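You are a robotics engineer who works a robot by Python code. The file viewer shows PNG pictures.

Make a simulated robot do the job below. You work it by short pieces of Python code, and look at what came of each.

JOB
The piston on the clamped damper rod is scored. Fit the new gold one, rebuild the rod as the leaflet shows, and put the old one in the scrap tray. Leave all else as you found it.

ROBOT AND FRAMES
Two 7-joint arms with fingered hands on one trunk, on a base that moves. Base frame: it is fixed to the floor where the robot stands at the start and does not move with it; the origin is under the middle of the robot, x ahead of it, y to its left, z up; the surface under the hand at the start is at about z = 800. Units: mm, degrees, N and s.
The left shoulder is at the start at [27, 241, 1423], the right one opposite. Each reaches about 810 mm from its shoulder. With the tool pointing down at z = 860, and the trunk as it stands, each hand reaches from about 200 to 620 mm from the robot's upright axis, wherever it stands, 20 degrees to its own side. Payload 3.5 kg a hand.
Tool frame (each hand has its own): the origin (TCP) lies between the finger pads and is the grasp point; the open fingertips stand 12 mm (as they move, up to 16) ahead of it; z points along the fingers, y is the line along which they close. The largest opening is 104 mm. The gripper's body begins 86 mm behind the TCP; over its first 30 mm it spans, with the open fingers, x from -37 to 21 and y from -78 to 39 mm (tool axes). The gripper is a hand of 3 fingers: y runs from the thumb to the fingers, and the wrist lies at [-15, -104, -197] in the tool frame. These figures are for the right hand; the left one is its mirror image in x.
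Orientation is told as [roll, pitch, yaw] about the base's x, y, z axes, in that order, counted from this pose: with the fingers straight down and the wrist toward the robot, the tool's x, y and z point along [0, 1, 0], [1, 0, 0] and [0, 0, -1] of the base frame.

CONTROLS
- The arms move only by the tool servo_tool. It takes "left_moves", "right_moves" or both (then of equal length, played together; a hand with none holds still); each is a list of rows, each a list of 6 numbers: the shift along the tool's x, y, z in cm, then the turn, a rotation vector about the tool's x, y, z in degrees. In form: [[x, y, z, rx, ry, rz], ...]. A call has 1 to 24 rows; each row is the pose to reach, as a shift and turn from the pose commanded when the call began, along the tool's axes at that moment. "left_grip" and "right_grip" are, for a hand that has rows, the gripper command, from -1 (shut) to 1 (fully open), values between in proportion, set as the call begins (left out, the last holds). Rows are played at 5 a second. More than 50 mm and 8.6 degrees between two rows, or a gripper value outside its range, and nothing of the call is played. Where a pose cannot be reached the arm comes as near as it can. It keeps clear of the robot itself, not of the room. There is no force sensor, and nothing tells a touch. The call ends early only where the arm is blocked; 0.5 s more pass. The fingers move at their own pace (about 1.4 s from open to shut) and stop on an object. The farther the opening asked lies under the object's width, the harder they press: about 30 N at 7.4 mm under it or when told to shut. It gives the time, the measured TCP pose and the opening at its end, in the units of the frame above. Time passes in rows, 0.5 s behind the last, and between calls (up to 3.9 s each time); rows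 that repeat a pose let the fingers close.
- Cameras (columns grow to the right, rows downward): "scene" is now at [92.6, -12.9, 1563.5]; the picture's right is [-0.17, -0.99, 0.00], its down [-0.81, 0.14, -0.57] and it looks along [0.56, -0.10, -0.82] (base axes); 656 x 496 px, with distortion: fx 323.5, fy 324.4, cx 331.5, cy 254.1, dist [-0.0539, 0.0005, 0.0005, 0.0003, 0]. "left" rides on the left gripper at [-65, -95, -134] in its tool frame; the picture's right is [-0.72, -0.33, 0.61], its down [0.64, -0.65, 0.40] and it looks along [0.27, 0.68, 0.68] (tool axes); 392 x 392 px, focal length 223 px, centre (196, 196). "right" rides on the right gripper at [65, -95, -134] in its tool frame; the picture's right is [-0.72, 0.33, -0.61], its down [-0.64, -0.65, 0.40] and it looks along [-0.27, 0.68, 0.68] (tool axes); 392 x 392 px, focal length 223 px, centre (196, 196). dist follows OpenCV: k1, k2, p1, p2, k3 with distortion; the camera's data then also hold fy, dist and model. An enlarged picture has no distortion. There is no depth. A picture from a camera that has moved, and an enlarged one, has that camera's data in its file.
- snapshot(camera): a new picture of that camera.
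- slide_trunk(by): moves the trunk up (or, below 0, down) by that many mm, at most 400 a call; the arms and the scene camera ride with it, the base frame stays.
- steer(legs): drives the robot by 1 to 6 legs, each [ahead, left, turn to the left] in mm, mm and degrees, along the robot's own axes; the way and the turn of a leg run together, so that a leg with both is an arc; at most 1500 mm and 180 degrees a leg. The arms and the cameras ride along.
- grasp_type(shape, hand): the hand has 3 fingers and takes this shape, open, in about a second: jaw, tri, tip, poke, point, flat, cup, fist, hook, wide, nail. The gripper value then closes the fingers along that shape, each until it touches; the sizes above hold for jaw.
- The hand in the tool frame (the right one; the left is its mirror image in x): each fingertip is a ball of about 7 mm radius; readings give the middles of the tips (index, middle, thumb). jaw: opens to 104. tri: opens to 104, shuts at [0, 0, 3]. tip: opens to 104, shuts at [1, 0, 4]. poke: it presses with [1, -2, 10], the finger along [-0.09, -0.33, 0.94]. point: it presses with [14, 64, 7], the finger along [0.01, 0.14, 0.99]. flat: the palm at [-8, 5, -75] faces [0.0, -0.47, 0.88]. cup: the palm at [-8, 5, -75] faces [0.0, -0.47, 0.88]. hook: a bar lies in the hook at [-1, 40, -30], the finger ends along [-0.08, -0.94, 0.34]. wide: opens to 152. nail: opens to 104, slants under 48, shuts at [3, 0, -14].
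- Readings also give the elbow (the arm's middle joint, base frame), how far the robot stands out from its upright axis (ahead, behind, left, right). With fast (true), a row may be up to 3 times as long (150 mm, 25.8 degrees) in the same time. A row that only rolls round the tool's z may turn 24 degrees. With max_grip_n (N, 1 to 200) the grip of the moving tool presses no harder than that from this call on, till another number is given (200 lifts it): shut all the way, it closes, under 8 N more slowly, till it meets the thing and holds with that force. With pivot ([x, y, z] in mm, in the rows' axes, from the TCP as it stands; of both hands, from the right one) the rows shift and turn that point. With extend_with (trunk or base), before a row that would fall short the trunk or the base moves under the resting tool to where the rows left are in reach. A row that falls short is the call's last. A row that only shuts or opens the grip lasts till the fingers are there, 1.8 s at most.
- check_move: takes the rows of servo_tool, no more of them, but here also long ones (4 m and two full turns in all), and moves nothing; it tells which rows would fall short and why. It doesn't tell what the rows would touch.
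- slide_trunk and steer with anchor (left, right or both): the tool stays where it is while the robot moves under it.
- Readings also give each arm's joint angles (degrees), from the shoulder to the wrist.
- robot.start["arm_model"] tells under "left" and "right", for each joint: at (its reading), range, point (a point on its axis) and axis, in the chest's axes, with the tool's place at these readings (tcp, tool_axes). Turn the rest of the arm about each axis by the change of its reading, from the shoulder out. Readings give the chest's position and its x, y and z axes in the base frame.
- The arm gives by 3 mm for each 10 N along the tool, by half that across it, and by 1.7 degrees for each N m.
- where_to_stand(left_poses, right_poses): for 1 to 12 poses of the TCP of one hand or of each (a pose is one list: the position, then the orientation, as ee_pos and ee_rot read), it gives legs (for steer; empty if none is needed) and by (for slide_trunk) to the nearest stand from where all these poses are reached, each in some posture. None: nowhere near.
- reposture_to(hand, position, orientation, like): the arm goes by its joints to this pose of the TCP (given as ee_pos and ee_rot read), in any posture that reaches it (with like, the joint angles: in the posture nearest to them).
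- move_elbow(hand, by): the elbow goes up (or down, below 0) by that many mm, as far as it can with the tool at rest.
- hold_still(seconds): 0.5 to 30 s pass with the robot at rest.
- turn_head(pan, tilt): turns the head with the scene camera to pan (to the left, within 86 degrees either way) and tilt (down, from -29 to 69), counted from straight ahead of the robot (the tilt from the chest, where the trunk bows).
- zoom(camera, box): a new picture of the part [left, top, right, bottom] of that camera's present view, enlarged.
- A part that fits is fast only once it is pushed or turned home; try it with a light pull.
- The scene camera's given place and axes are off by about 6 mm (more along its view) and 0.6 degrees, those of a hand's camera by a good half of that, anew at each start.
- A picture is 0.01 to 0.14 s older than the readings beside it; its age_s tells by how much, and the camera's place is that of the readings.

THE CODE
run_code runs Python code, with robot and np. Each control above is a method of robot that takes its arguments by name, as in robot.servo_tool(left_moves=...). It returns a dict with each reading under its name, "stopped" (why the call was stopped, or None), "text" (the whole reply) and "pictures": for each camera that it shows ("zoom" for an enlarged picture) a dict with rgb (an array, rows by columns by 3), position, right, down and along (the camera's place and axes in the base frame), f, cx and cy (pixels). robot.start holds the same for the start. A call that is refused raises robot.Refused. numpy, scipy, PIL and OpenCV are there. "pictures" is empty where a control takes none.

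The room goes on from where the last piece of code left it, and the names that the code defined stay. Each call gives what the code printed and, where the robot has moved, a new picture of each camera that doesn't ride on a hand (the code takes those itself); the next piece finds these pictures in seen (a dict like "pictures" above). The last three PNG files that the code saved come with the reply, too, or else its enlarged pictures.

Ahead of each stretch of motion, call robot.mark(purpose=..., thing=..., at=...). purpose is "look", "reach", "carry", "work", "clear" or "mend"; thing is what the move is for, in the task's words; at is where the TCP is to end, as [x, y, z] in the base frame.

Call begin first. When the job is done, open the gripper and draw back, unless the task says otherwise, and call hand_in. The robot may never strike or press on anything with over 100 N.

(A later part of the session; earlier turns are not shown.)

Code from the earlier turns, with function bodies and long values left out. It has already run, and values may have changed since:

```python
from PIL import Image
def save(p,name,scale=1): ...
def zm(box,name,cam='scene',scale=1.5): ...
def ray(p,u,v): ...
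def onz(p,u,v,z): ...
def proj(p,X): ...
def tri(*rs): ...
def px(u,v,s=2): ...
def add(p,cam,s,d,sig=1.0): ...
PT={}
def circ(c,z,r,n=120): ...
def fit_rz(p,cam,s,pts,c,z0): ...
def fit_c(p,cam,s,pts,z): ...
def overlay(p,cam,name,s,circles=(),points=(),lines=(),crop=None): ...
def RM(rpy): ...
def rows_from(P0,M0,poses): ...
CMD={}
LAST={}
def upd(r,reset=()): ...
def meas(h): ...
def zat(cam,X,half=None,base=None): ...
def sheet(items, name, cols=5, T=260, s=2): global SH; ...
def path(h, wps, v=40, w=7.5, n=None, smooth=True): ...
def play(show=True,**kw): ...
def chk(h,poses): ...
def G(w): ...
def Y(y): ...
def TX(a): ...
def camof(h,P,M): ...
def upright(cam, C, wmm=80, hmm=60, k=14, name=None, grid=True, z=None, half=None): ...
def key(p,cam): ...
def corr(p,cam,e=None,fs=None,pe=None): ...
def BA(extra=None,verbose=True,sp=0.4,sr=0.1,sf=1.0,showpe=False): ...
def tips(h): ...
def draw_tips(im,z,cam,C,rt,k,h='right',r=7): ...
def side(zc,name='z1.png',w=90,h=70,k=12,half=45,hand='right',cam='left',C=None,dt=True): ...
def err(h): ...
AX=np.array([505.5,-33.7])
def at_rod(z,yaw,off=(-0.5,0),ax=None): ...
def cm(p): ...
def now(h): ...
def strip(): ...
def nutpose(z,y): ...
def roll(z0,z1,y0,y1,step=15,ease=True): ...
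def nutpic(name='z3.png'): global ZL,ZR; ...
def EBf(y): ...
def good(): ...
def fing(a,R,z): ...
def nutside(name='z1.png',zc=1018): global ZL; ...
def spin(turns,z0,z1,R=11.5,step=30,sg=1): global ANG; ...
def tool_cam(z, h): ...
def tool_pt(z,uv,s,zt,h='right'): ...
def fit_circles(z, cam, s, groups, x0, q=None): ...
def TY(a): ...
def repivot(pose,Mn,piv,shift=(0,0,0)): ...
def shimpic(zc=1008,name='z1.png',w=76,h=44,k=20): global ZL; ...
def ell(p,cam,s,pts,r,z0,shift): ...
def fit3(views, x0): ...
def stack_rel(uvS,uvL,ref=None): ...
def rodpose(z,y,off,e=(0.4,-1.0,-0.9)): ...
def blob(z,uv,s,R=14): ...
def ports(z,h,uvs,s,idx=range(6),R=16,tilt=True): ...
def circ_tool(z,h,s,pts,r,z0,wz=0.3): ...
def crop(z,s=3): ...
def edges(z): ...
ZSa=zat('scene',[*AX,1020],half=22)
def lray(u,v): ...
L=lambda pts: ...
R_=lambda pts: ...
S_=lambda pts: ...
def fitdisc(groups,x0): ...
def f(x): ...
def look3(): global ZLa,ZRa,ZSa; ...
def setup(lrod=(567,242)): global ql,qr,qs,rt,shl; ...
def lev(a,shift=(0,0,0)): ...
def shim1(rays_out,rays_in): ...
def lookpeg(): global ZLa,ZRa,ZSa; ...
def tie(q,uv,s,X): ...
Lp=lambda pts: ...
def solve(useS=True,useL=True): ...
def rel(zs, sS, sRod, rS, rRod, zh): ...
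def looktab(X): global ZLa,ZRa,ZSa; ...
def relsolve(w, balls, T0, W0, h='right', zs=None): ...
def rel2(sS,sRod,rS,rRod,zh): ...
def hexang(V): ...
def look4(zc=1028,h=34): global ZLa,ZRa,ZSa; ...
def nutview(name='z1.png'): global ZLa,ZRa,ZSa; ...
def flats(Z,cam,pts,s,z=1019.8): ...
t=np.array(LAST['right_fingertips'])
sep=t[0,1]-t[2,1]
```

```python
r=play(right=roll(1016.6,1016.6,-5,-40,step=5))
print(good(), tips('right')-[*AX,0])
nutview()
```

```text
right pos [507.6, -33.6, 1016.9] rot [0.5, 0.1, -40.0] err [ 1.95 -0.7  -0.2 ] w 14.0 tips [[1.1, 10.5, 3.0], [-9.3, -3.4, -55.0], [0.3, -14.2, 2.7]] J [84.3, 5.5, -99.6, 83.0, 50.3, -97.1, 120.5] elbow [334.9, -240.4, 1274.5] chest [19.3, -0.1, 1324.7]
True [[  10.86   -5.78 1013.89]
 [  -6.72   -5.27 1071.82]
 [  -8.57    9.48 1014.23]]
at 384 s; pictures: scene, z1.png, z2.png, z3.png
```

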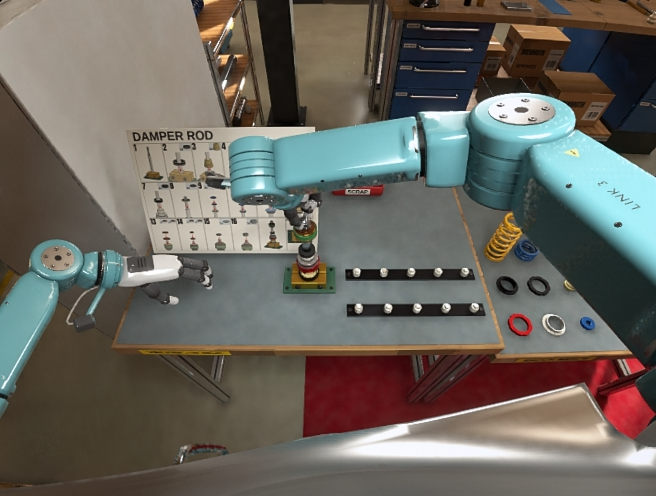

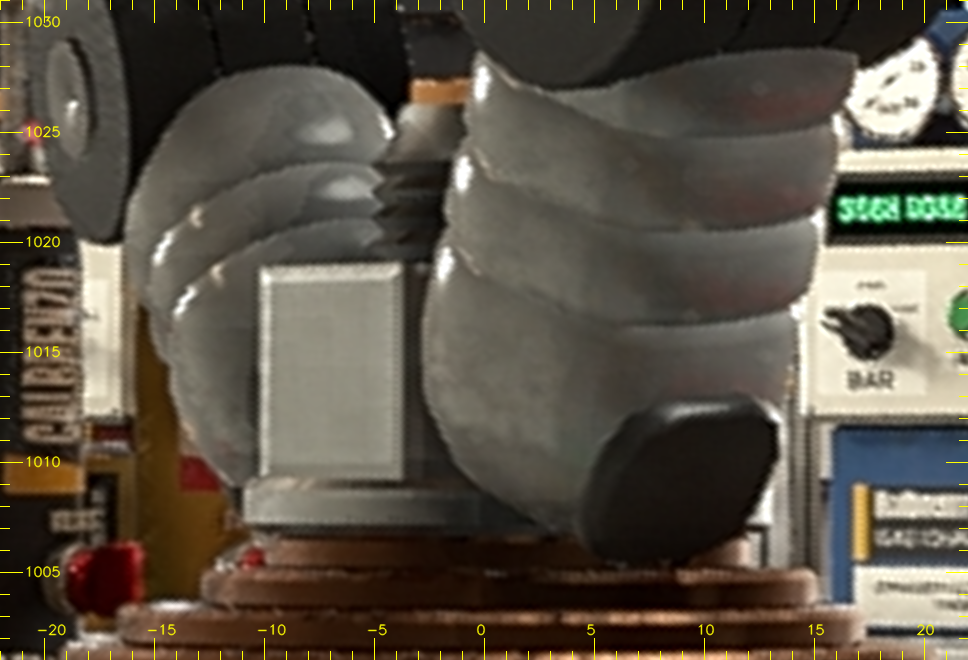

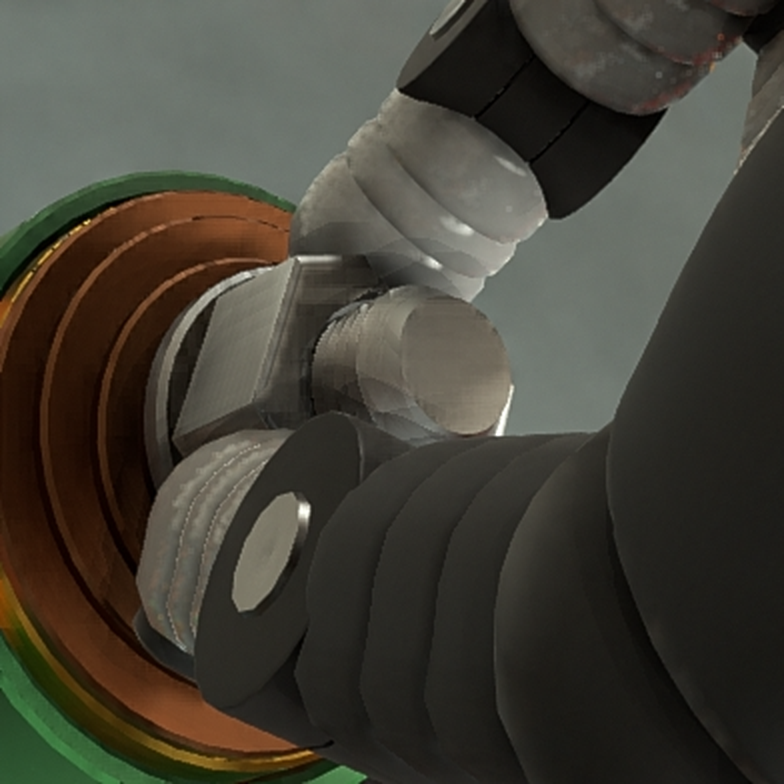

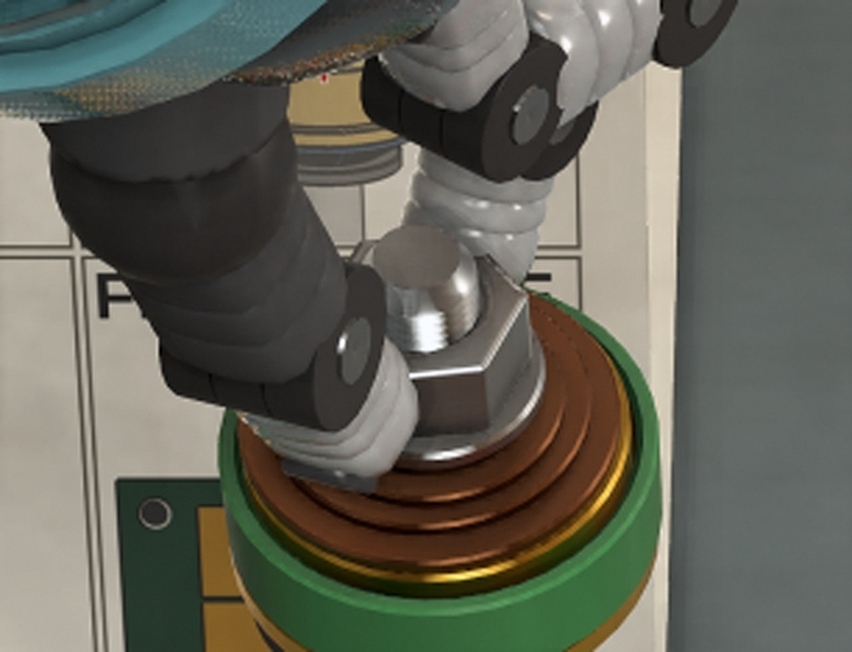

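```python
flats(ZSa,'scene',[(410,377),(484,371),(528,298)],1.3)
robot.mark(purpose='mend',thing='nut on the damper rod',at=[float(x) for x in nutpose(1017.6,60)[0]])
r=play(right=[nutpose(1017.6,-40)],right_grip=G(36),show=False)
r=play(right=roll(1017.6,1017.6,-40,60,step=17))
print(tips('right')-[*AX,0])
nutview()
```

```text
[[-9.7, 2.7], [-10.1, -4.8], [-1.2, -10.5]] [56.3 57.4] [ 7.5 10.6]
right pos [506.9, -33.9, 1019.3] rot [-0.1, -0.5, 59.9] err [ 1.01 -0.62  1.1 ] w 36.8 tips [[-0.4, 24.7, 4.6], [-8.9, -4.7, -46.9], [0.2, -25.9, 2.4]] J [95.5, 26.1, -113.5, 89.8, 89.0, -30.2, 5.2] elbow [322.4, -348.4, 1320.8] chest [19.5, 0.6, 1321.2]
[[  14.16   21.   1014.92]
 [   6.47   -9.04 1066.17]
 [ -11.75  -22.49 1016.67]]
at 388 s; pictures: scene, z1.png, z2.png, z3.png
```

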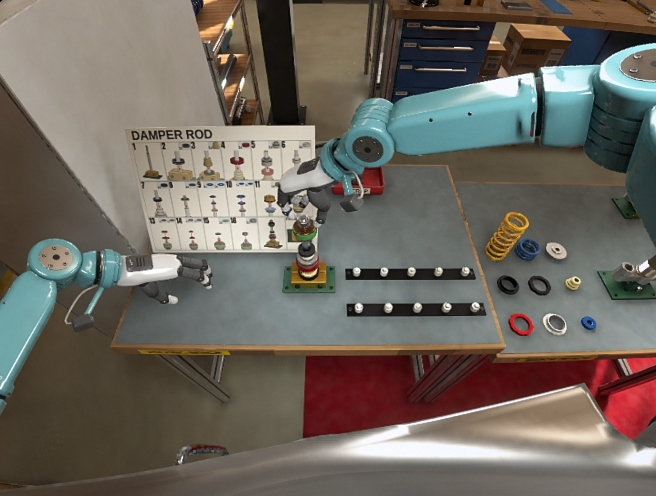

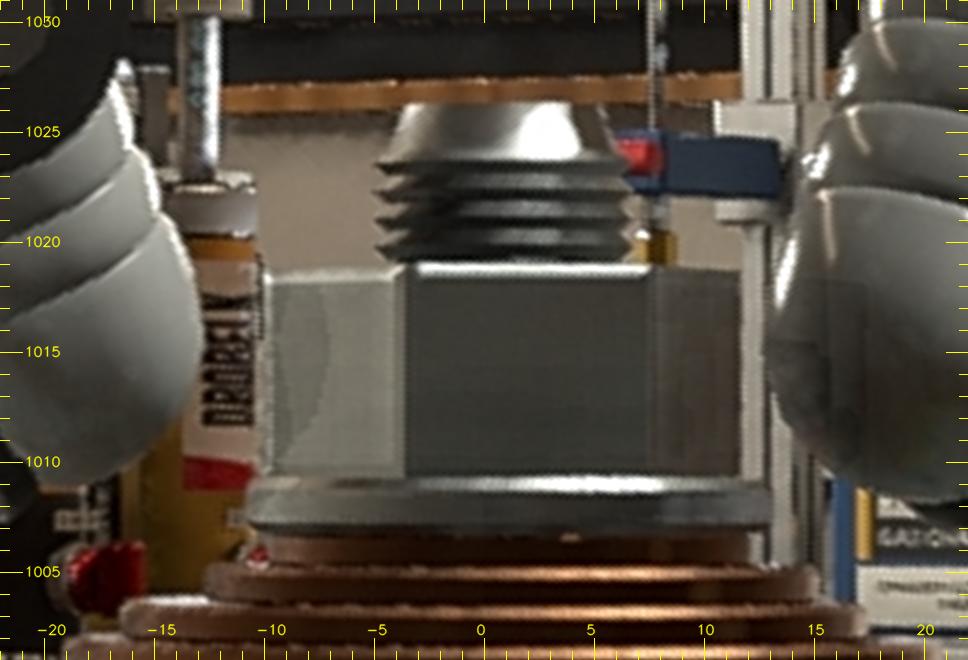

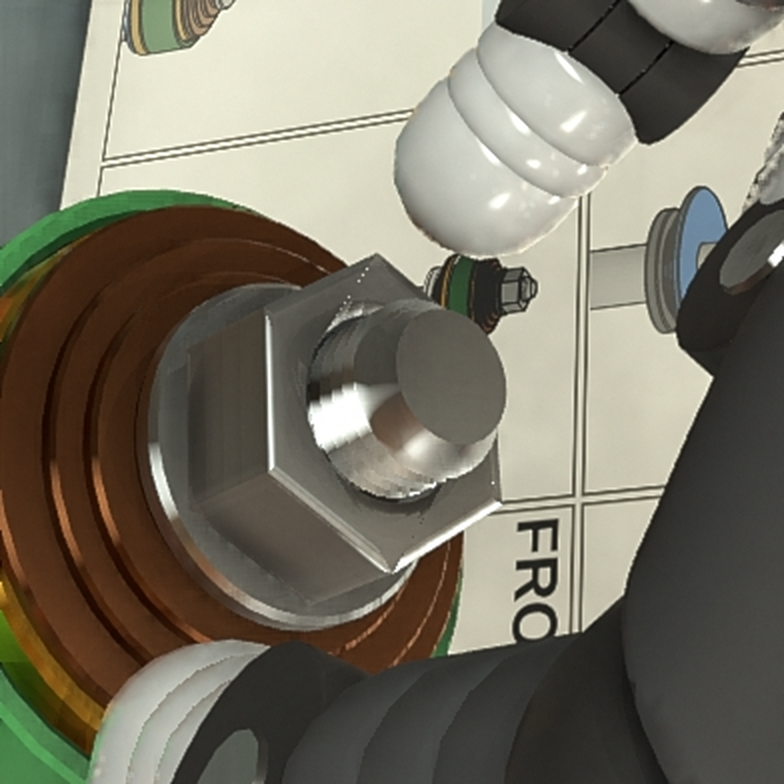

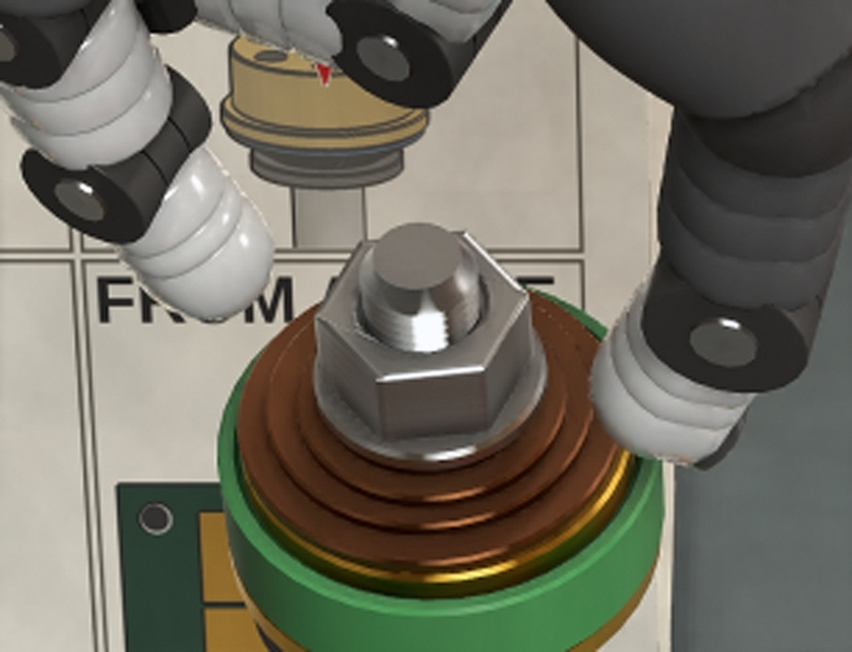

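```python
OFF=(-1.6,-0.6)
def lat():
    t=tips('right')[[0,2]]-[*AX,0]; M=meas('right')[1]
    return np.round(t@M[:,0],2), np.round(t[:,:2]@M[:2,1],2), np.round(t[:,2],1)
robot.mark(purpose='reach',thing='nut on the damper rod',at=[float(x) for x in nutpose(1017.4,58)[0]])
r=play(right=[nutpose(1017.4,58)]*2)
t=tips('right')[[0,2]]-[*AX,0]; M=meas('right')[1]; off=(t[:,:2]@M[:2,0]).mean(); print('off',off)
if abs(off-0.4)<1.0:
    robot.mark(purpose='work',thing='nut on the damper rod',at=[float(x) for x in nutpose(1017.4,30)[0]])
    r=play(right=[CMD['right']],right_grip=-1,max_grip_n=18)
    t=tips('right')[[0,2]]-[*AX,0]; print(t[:,:2]@M[:2,0],t[:,:2]@M[:2,1],t[:,2])
nutview()
```

```text
right pos [504.3, -32.0, 1019.1] rot [-0.2, -0.6, 58.0] err [0.43 0.04 1.1 ] w 36.8 tips [[-0.4, 24.7, 4.6], [-8.9, -4.7, -46.9], [0.2, -25.9, 2.4]] J [96.8, 25.6, -115.6, 91.1, 85.4, -28.9, 11.7] elbow [319.5, -347.6, 1326.3] chest [18.2, -1.0, 1323.6]
off 1.8063016519291981
at 389 s; pictures: scene, z1.png, z2.png, z3.png
```

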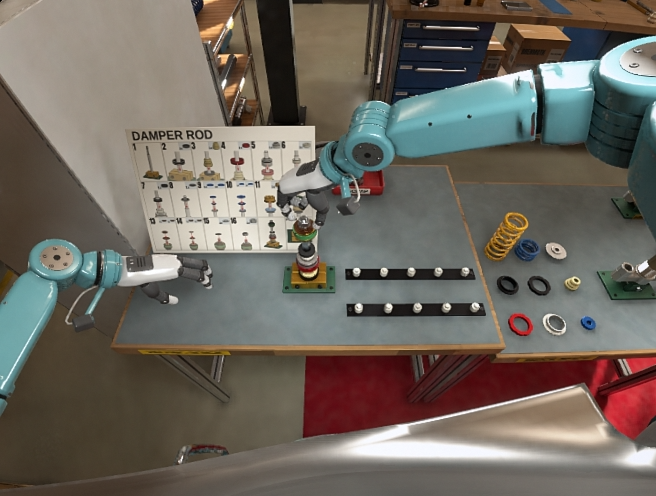

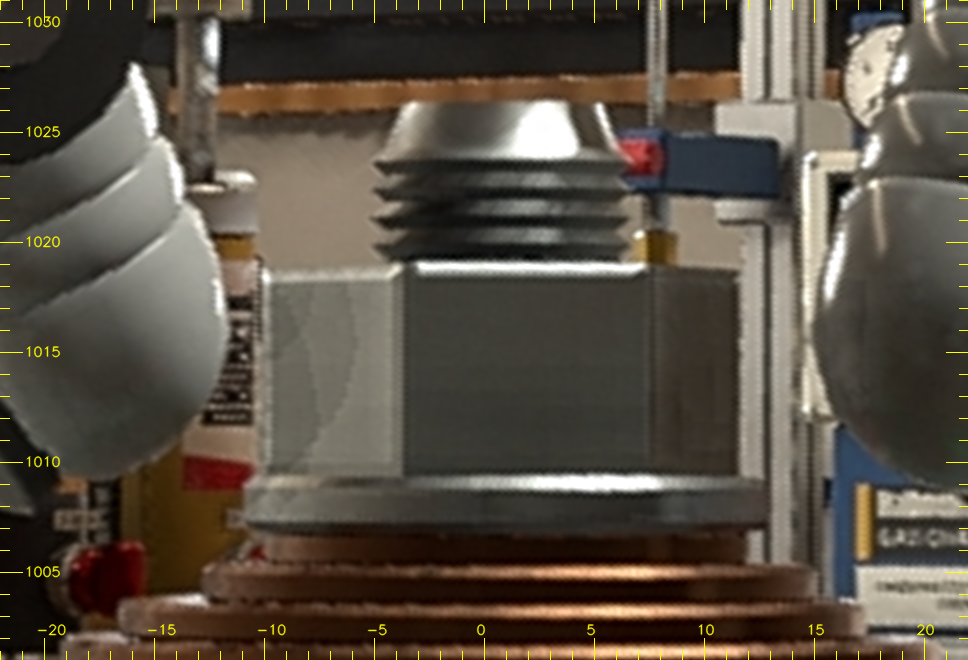

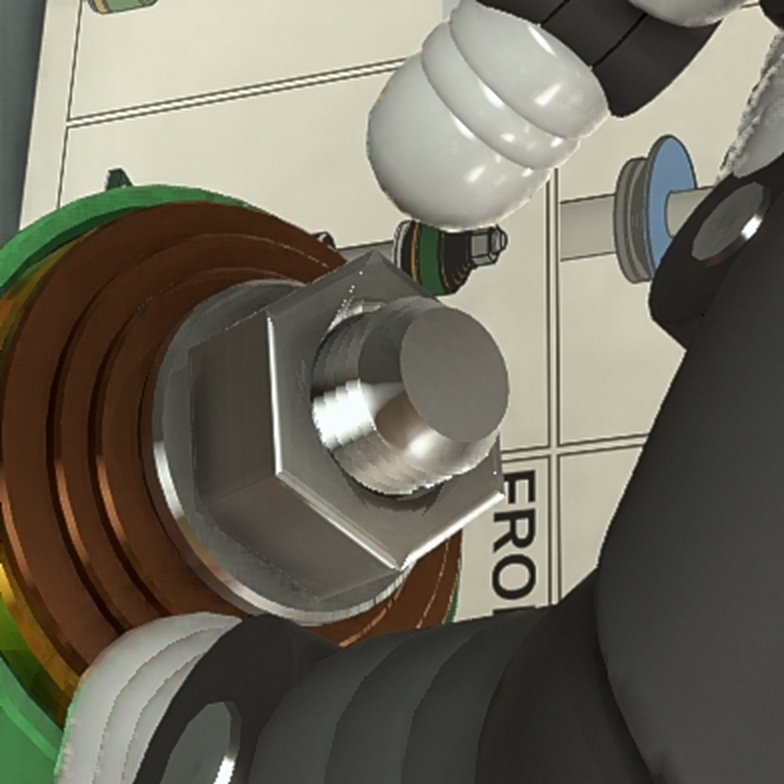

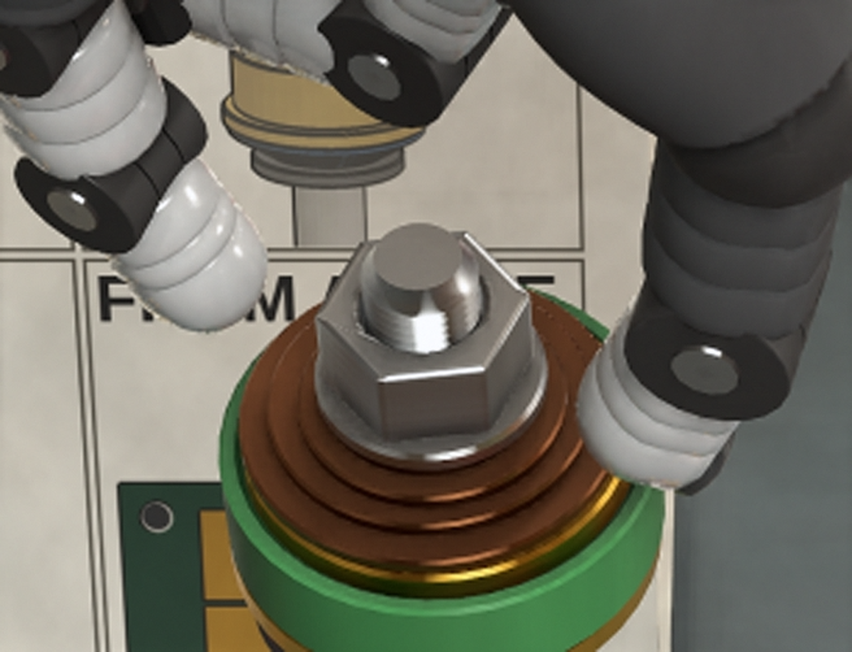

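```python
OFF=(-1.2,-0.6)
robot.mark(purpose='work',thing='nut on the damper rod',at=[float(x) for x in nutpose(1017.2,33)[0]])
r=play(right=[CMD['right']],right_grip=-1,max_grip_n=18)
def lat():
    t=tips('right')[[0,2]]-[*AX,0]; M=meas('right')[1]; print('lat',t[:,:2]@M[:2,0],'along',t[:,:2]@M[:2,1],'z',t[:,2]); return t
t=lat()
if good() and t[:,2].max()<1018.5:
    r=play(right=roll(1017.4,1017.2,58,33,step=5)); lat()
nutview()
```

```text
right pos [504.5, -33.9, 1019.3] rot [-0.1, -0.5, 57.7] err [ 0.63 -1.86  1.3 ] w 15.8 tips [[2.1, 13.8, 4.4], [-7.7, -2.9, -56.9], [0.9, -14.2, 2.4]] J [96.8, 25.6, -115.6, 91.1, 85.1, -28.9, 12.0] elbow [322.7, -347.1, 1324.8] chest [18.6, -1.3, 1323.6]
lat [2.83 1.63] along [ 13.13 -14.88] z [1015.02 1016.77]
right pos [505.1, -33.5, 1019.1] rot [0.0, -0.4, 32.6] err [ 0.27 -1.47  1.34] w 14.1 tips [[5.8, 9.0, 3.8], [-7.9, -1.9, -57.7], [-1.1, -11.6, 2.6]] J [94.7, 24.6, -112.8, 98.1, 53.3, -43.5, 61.5] elbow [323.9, -344.1, 1323.5] chest [19.2, -1.1, 1325.6]
lat [ 6.18 -0.72] along [  8.8  -11.81] z [1015.36 1016.42]
at 394 s; pictures: scene, z1.png, z2.png, z3.png
```

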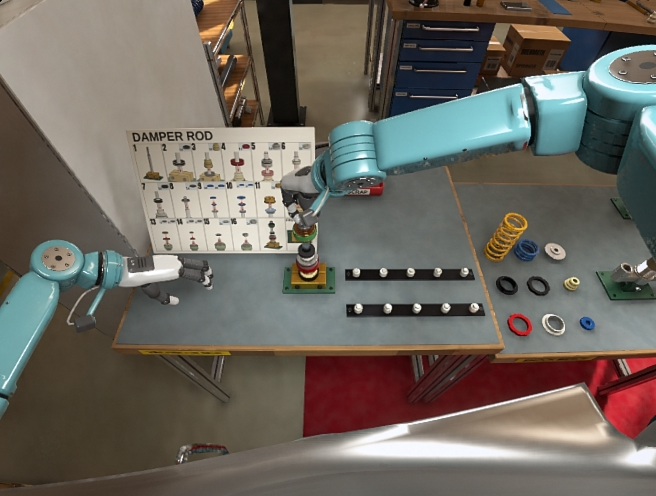

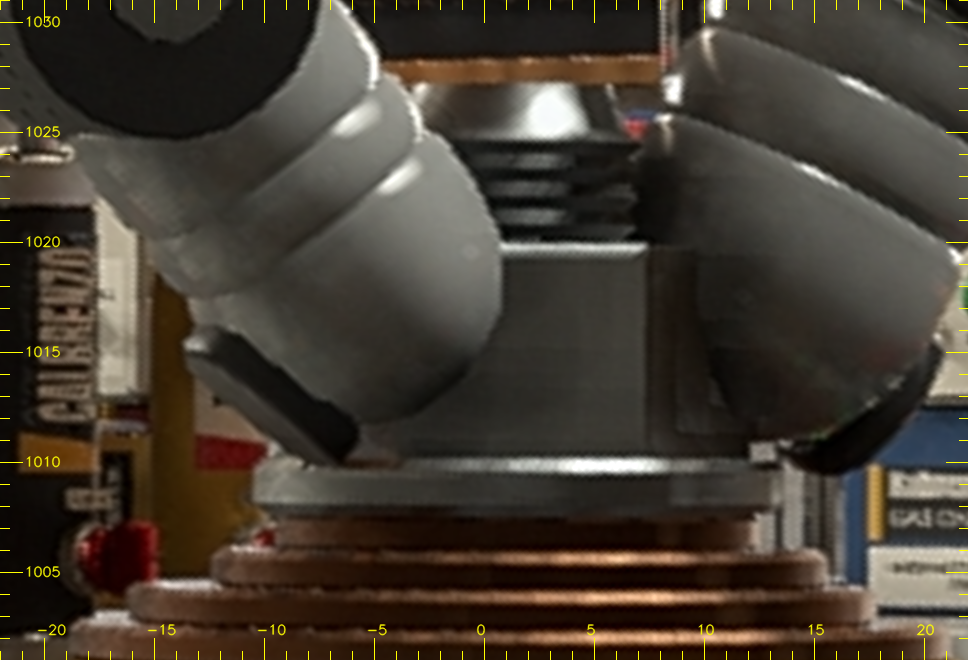

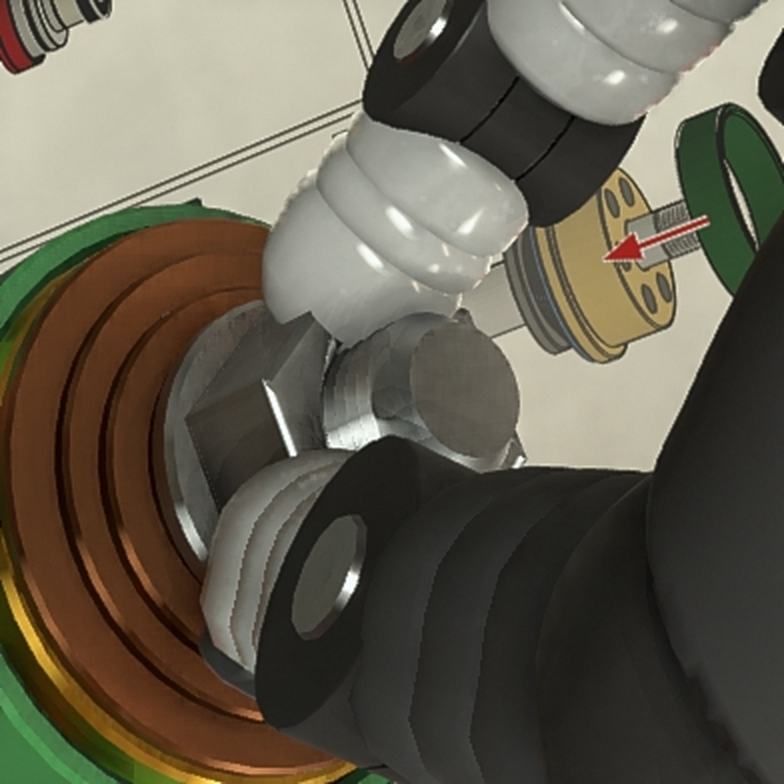

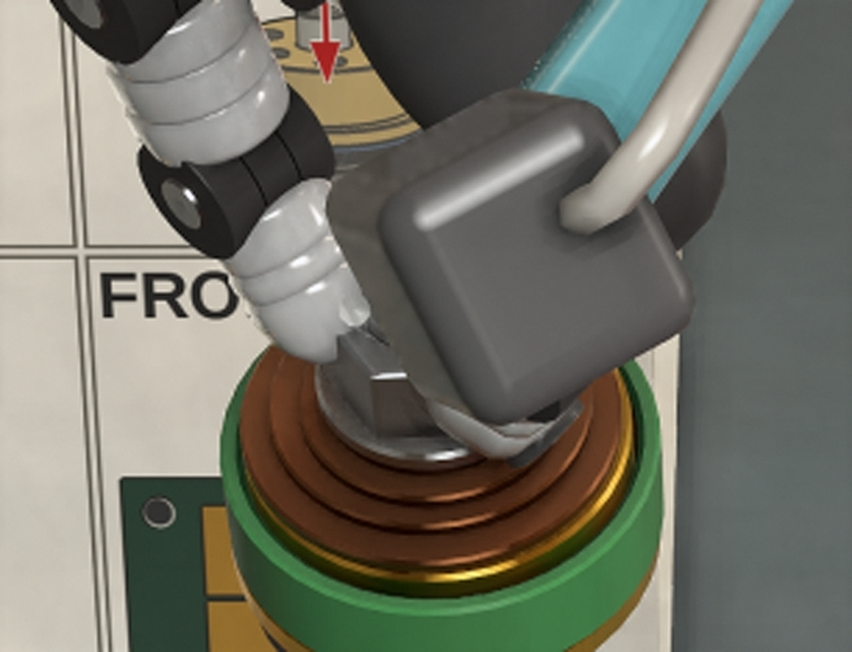

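```python
robot.mark(purpose='work',thing='nut on the damper rod',at=[float(x) for x in nutpose(1016.8,13)[0]])
ps=[]
for i in range(1,6):
    OFF=(-1.2+1.8*i/5,-0.6); ps.append(nutpose(1017.2-0.4*i/5,33-4*i))
r=play(right=ps); lat()
nutview()
```

```text
right pos [504.8, -29.7, 1019.9] rot [0.7, -0.6, 13.4] err [-0.96  4.08  2.57] w 12.3 tips [[1.9, 10.2, 3.3], [-7.9, -1.9, -57.7], [-5.2, -11.7, 2.2]] J [92.6, 21.1, -109.9, 100.0, 46.0, -59.5, 84.1] elbow [327.8, -321.3, 1311.9] chest [17.7, 1.4, 1323.9]
lat [ 5.99 -1.12] along [ 10.48 -11.43] z [1016.73 1017.51]
at 395 s; pictures: scene, z1.png, z2.png, z3.png
```

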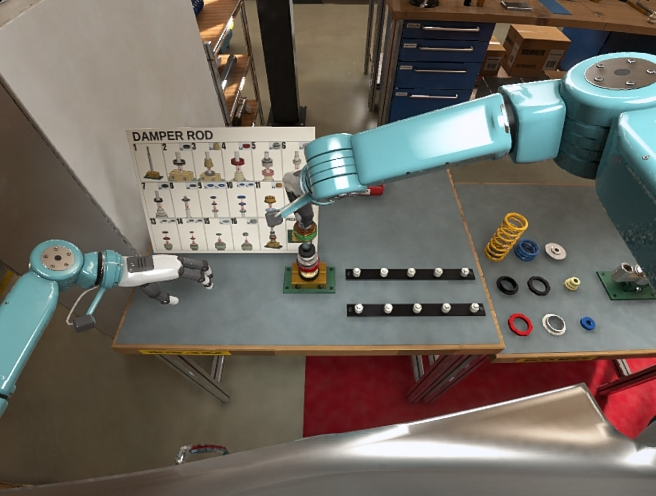

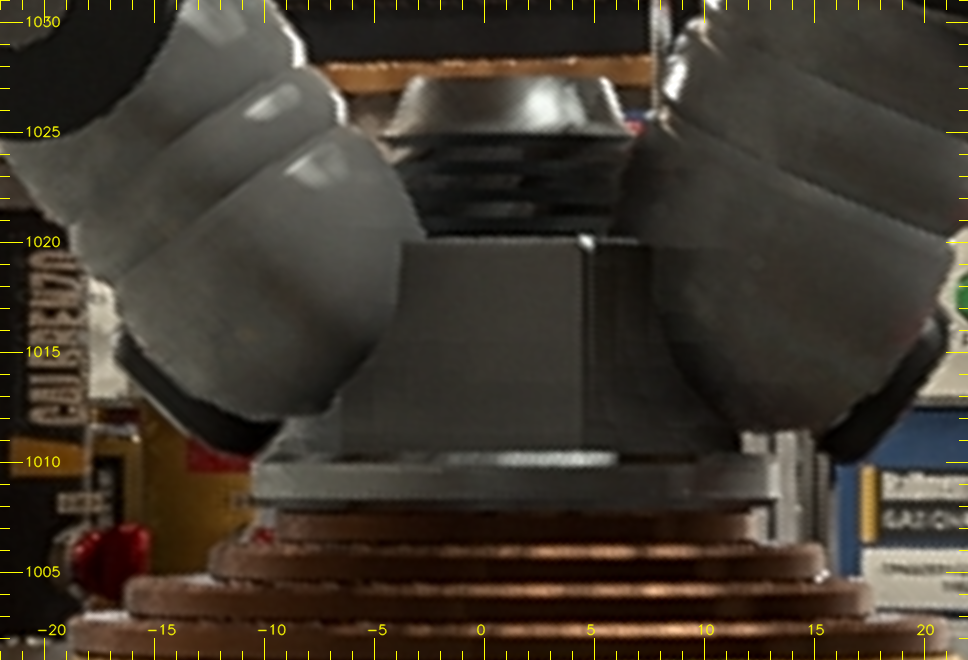

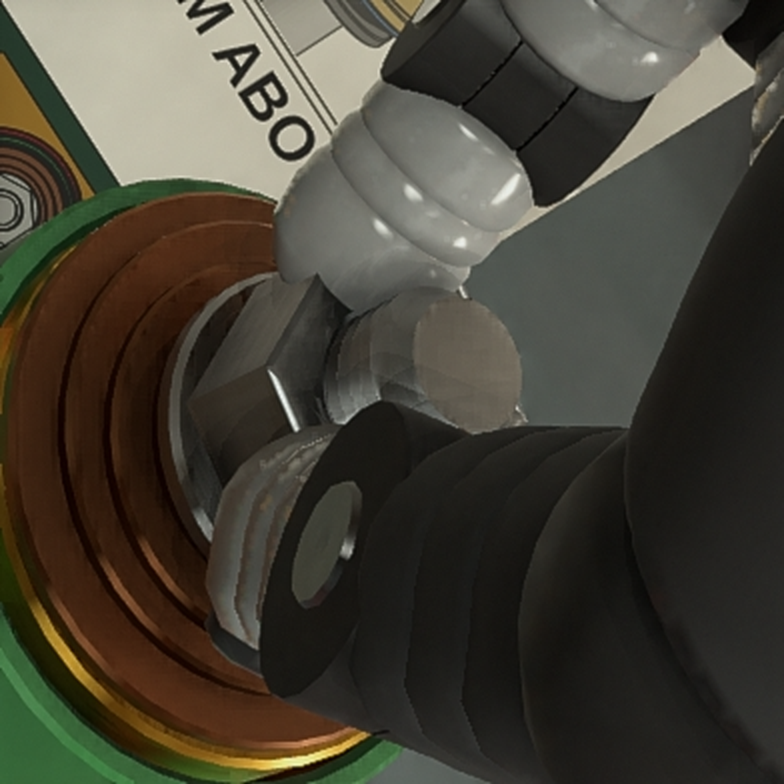

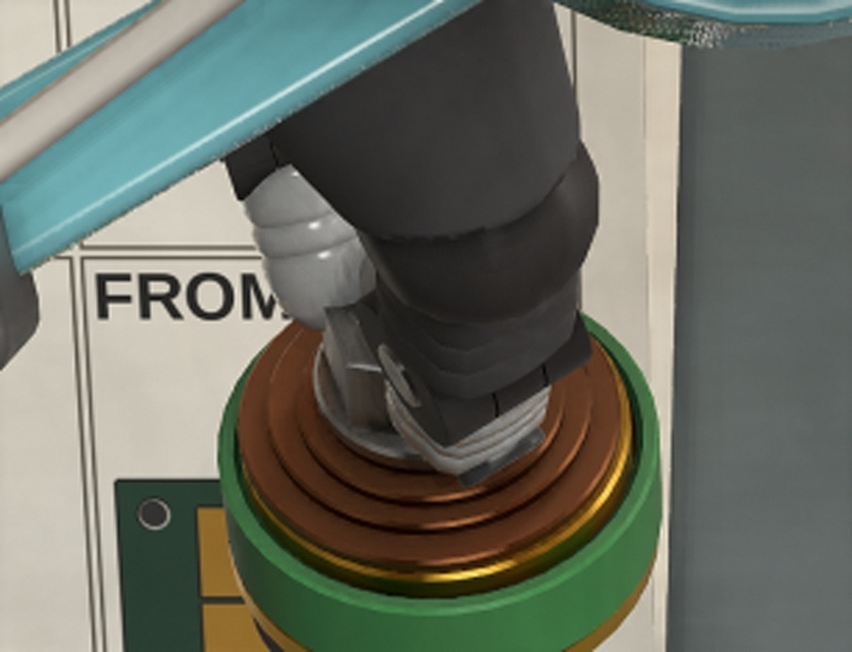

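```python
robot.mark(purpose='work',thing='nut on the damper rod',at=[float(x) for x in nutpose(1016.2,-9)[0]])
r=play(right=[nutpose(1016.8-0.6*i/6,13-22*i/6) for i in range(1,7)]); lat()
nutview()
```

```text
right pos [506.5, -30.0, 1021.1] rot [0.5, -0.6, -8.7] err [0.83 3.83 4.4 ] w 12.2 tips [[1.9, 10.2, 3.3], [-7.9, -1.9, -57.7], [-3.5, -11.8, 2.3]] J [90.7, 14.4, -107.7, 96.2, 46.8, -76.4, 102.7] elbow [339.9, -288.1, 1307.4] chest [18.1, 1.3, 1326.3]
lat [5.74 0.33] along [ 10.66 -11.35] z [1017.92 1018.65]
at 396 s; pictures: scene, z1.png, z2.png, z3.png
```

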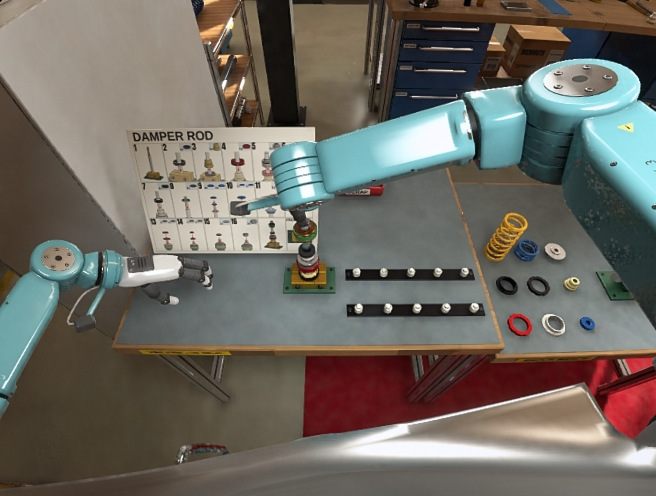

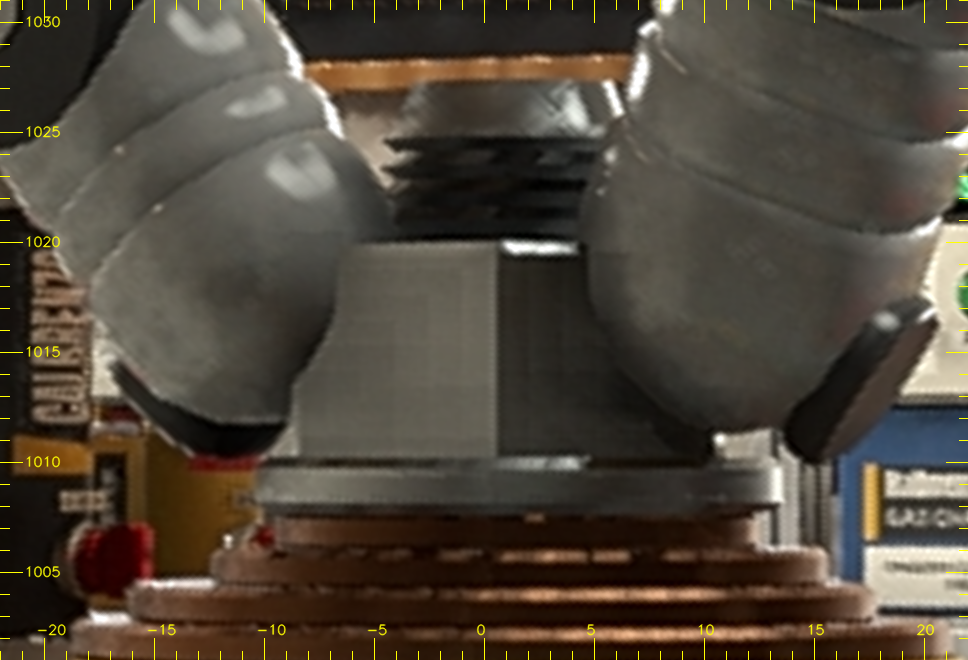

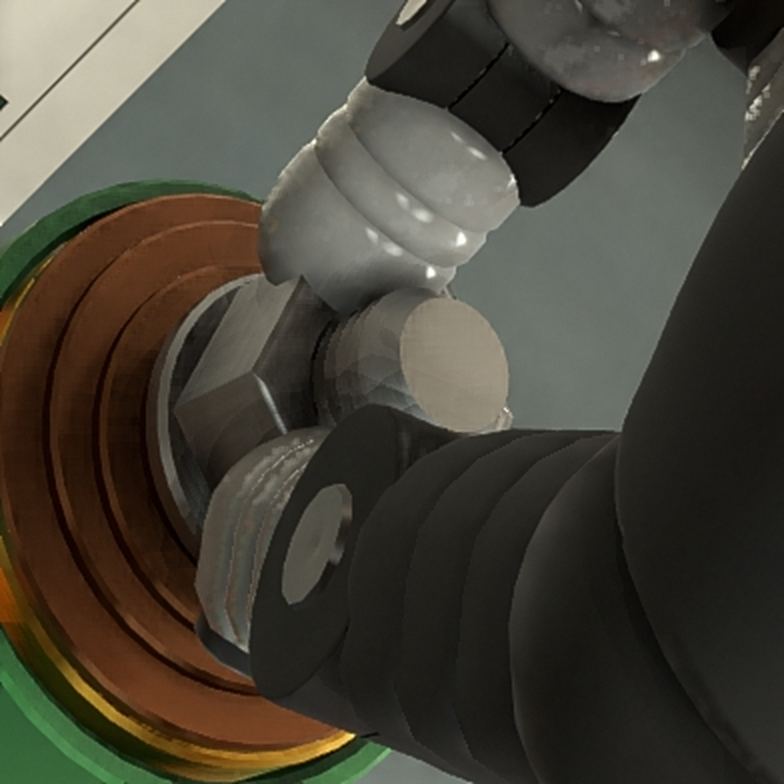

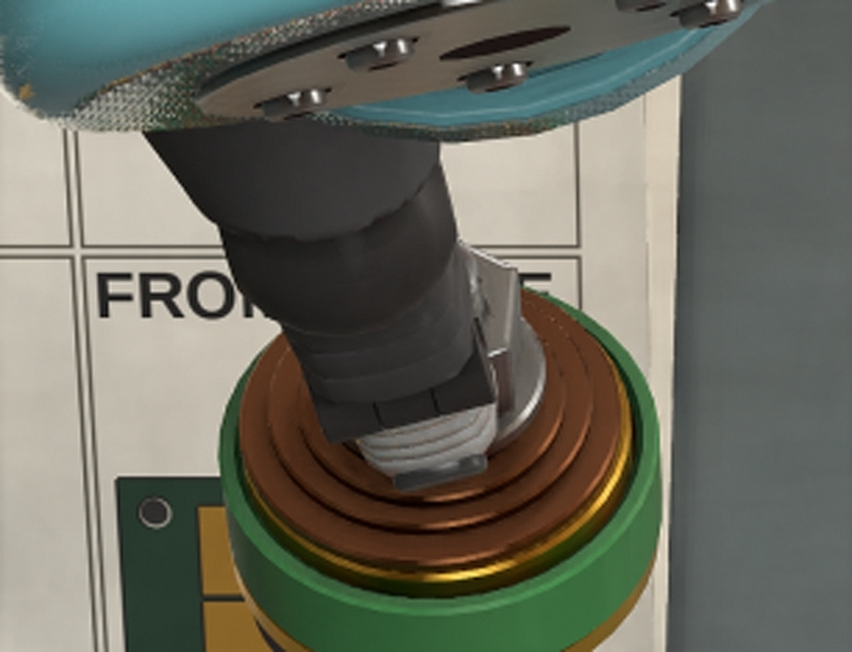

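```python
robot.mark(purpose='work',thing='nut on the damper rod',at=[float(x) for x in nutpose(1015.6,-33)[0]])
r=play(right=[nutpose(1016.2-0.6*i/6,-9-24*i/6) for i in range(1,7)]); lat()
nutview()
```

```text
right pos [510.5, -28.4, 1024.2] rot [1.1, -0.1, -33.1] err [4.74 4.61 8.1 ] w 6.1 tips [[3.3, 9.4, 2.6], [-9.5, -3.7, -49.9], [9.0, 1.8, -0.9]] J [87.6, 7.0, -103.2, 86.6, 51.3, -91.7, 118.0] elbow [339.9, -249.5, 1289.7] chest [19.1, 1.3, 1325.6]
lat [10.52 16.15] along [10.7   3.09] z [1021.68 1025.28]
at 398 s; pictures: scene, z1.png, z2.png, z3.png
```

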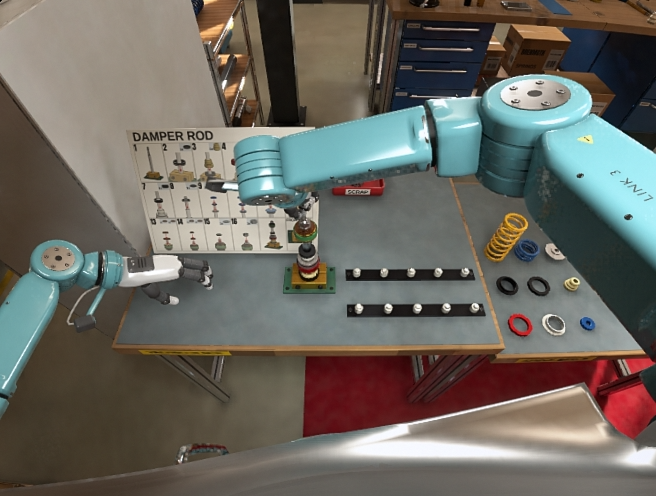

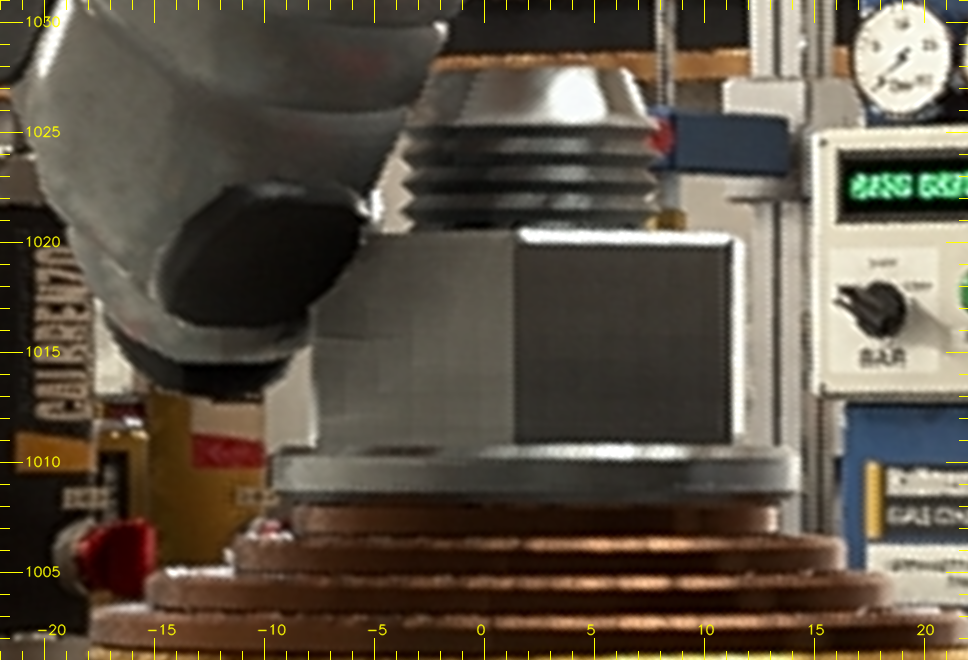

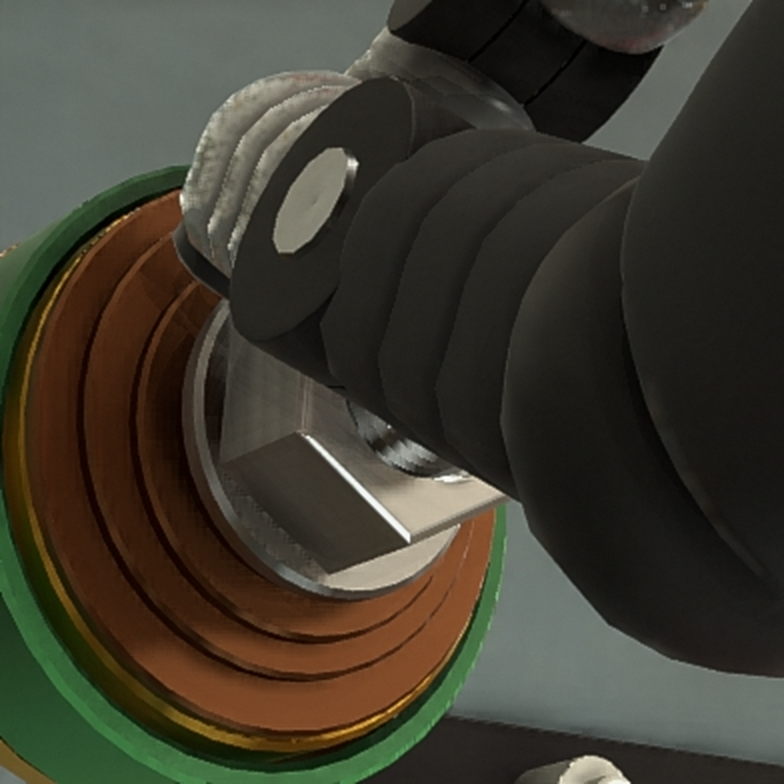

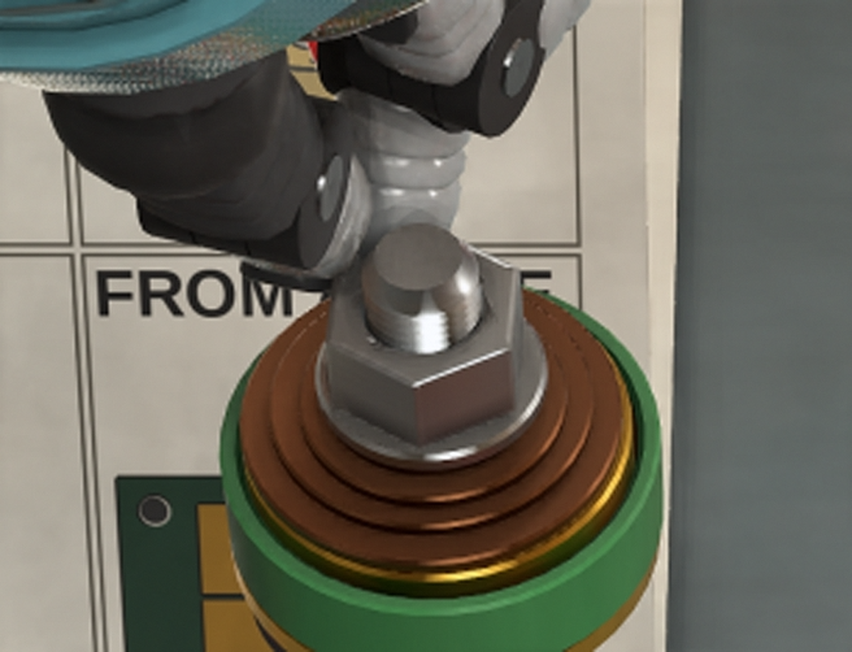

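```python
P,M=now('right')
END=np.array([400,-230,1110.])
robot.mark(purpose='clear',thing='nut on the damper rod',at=END.tolist())
r=play(right=[(P+[1,1,2],CMD['right'][1]),(P+[2,2,12],CMD['right'][1]),(P+[2,2,28],CMD['right'][1])],show=False)
ps=path('right',[(P+[-10,-15,62],Y(-26)),(END,Y(20))],v=35,w=7)
r=play(right=ps,right_grip=1,max_grip_n=200)
ZLa=zat('left',[*AX,1003],half=40); im=upright('left',[*PT['rod'][:2],1000],70,62,14,z=ZLa)[0]; Image.fromarray(im).save('z1.png')
ZSa=zat('scene',[*AX,1016],half=22); save(ZSa,'z2.png',1.3)
ZTf=zat('scene',[817,-219,815],half=45); save(ZTf,'z3.png',1.3)
```

```text
right pos [399.5, -230.3, 1108.3] rot [0.1, -0.3, 19.9] err [-0.5 -0.3 -1.7] w 100.1 tips [[0.4, 56.0, 3.2], [-8.8, -3.7, -47.2], [0.1, -60.4, 2.0]] J [102.5, 71.5, -105.0, 136.3, 58.0, -59.0, 54.7] elbow [164.6, -517.8, 1335.7] chest [19.3, 0.4, 1326.3]
at 403 s; pictures: scene, z1.png, z2.png, z3.png
```

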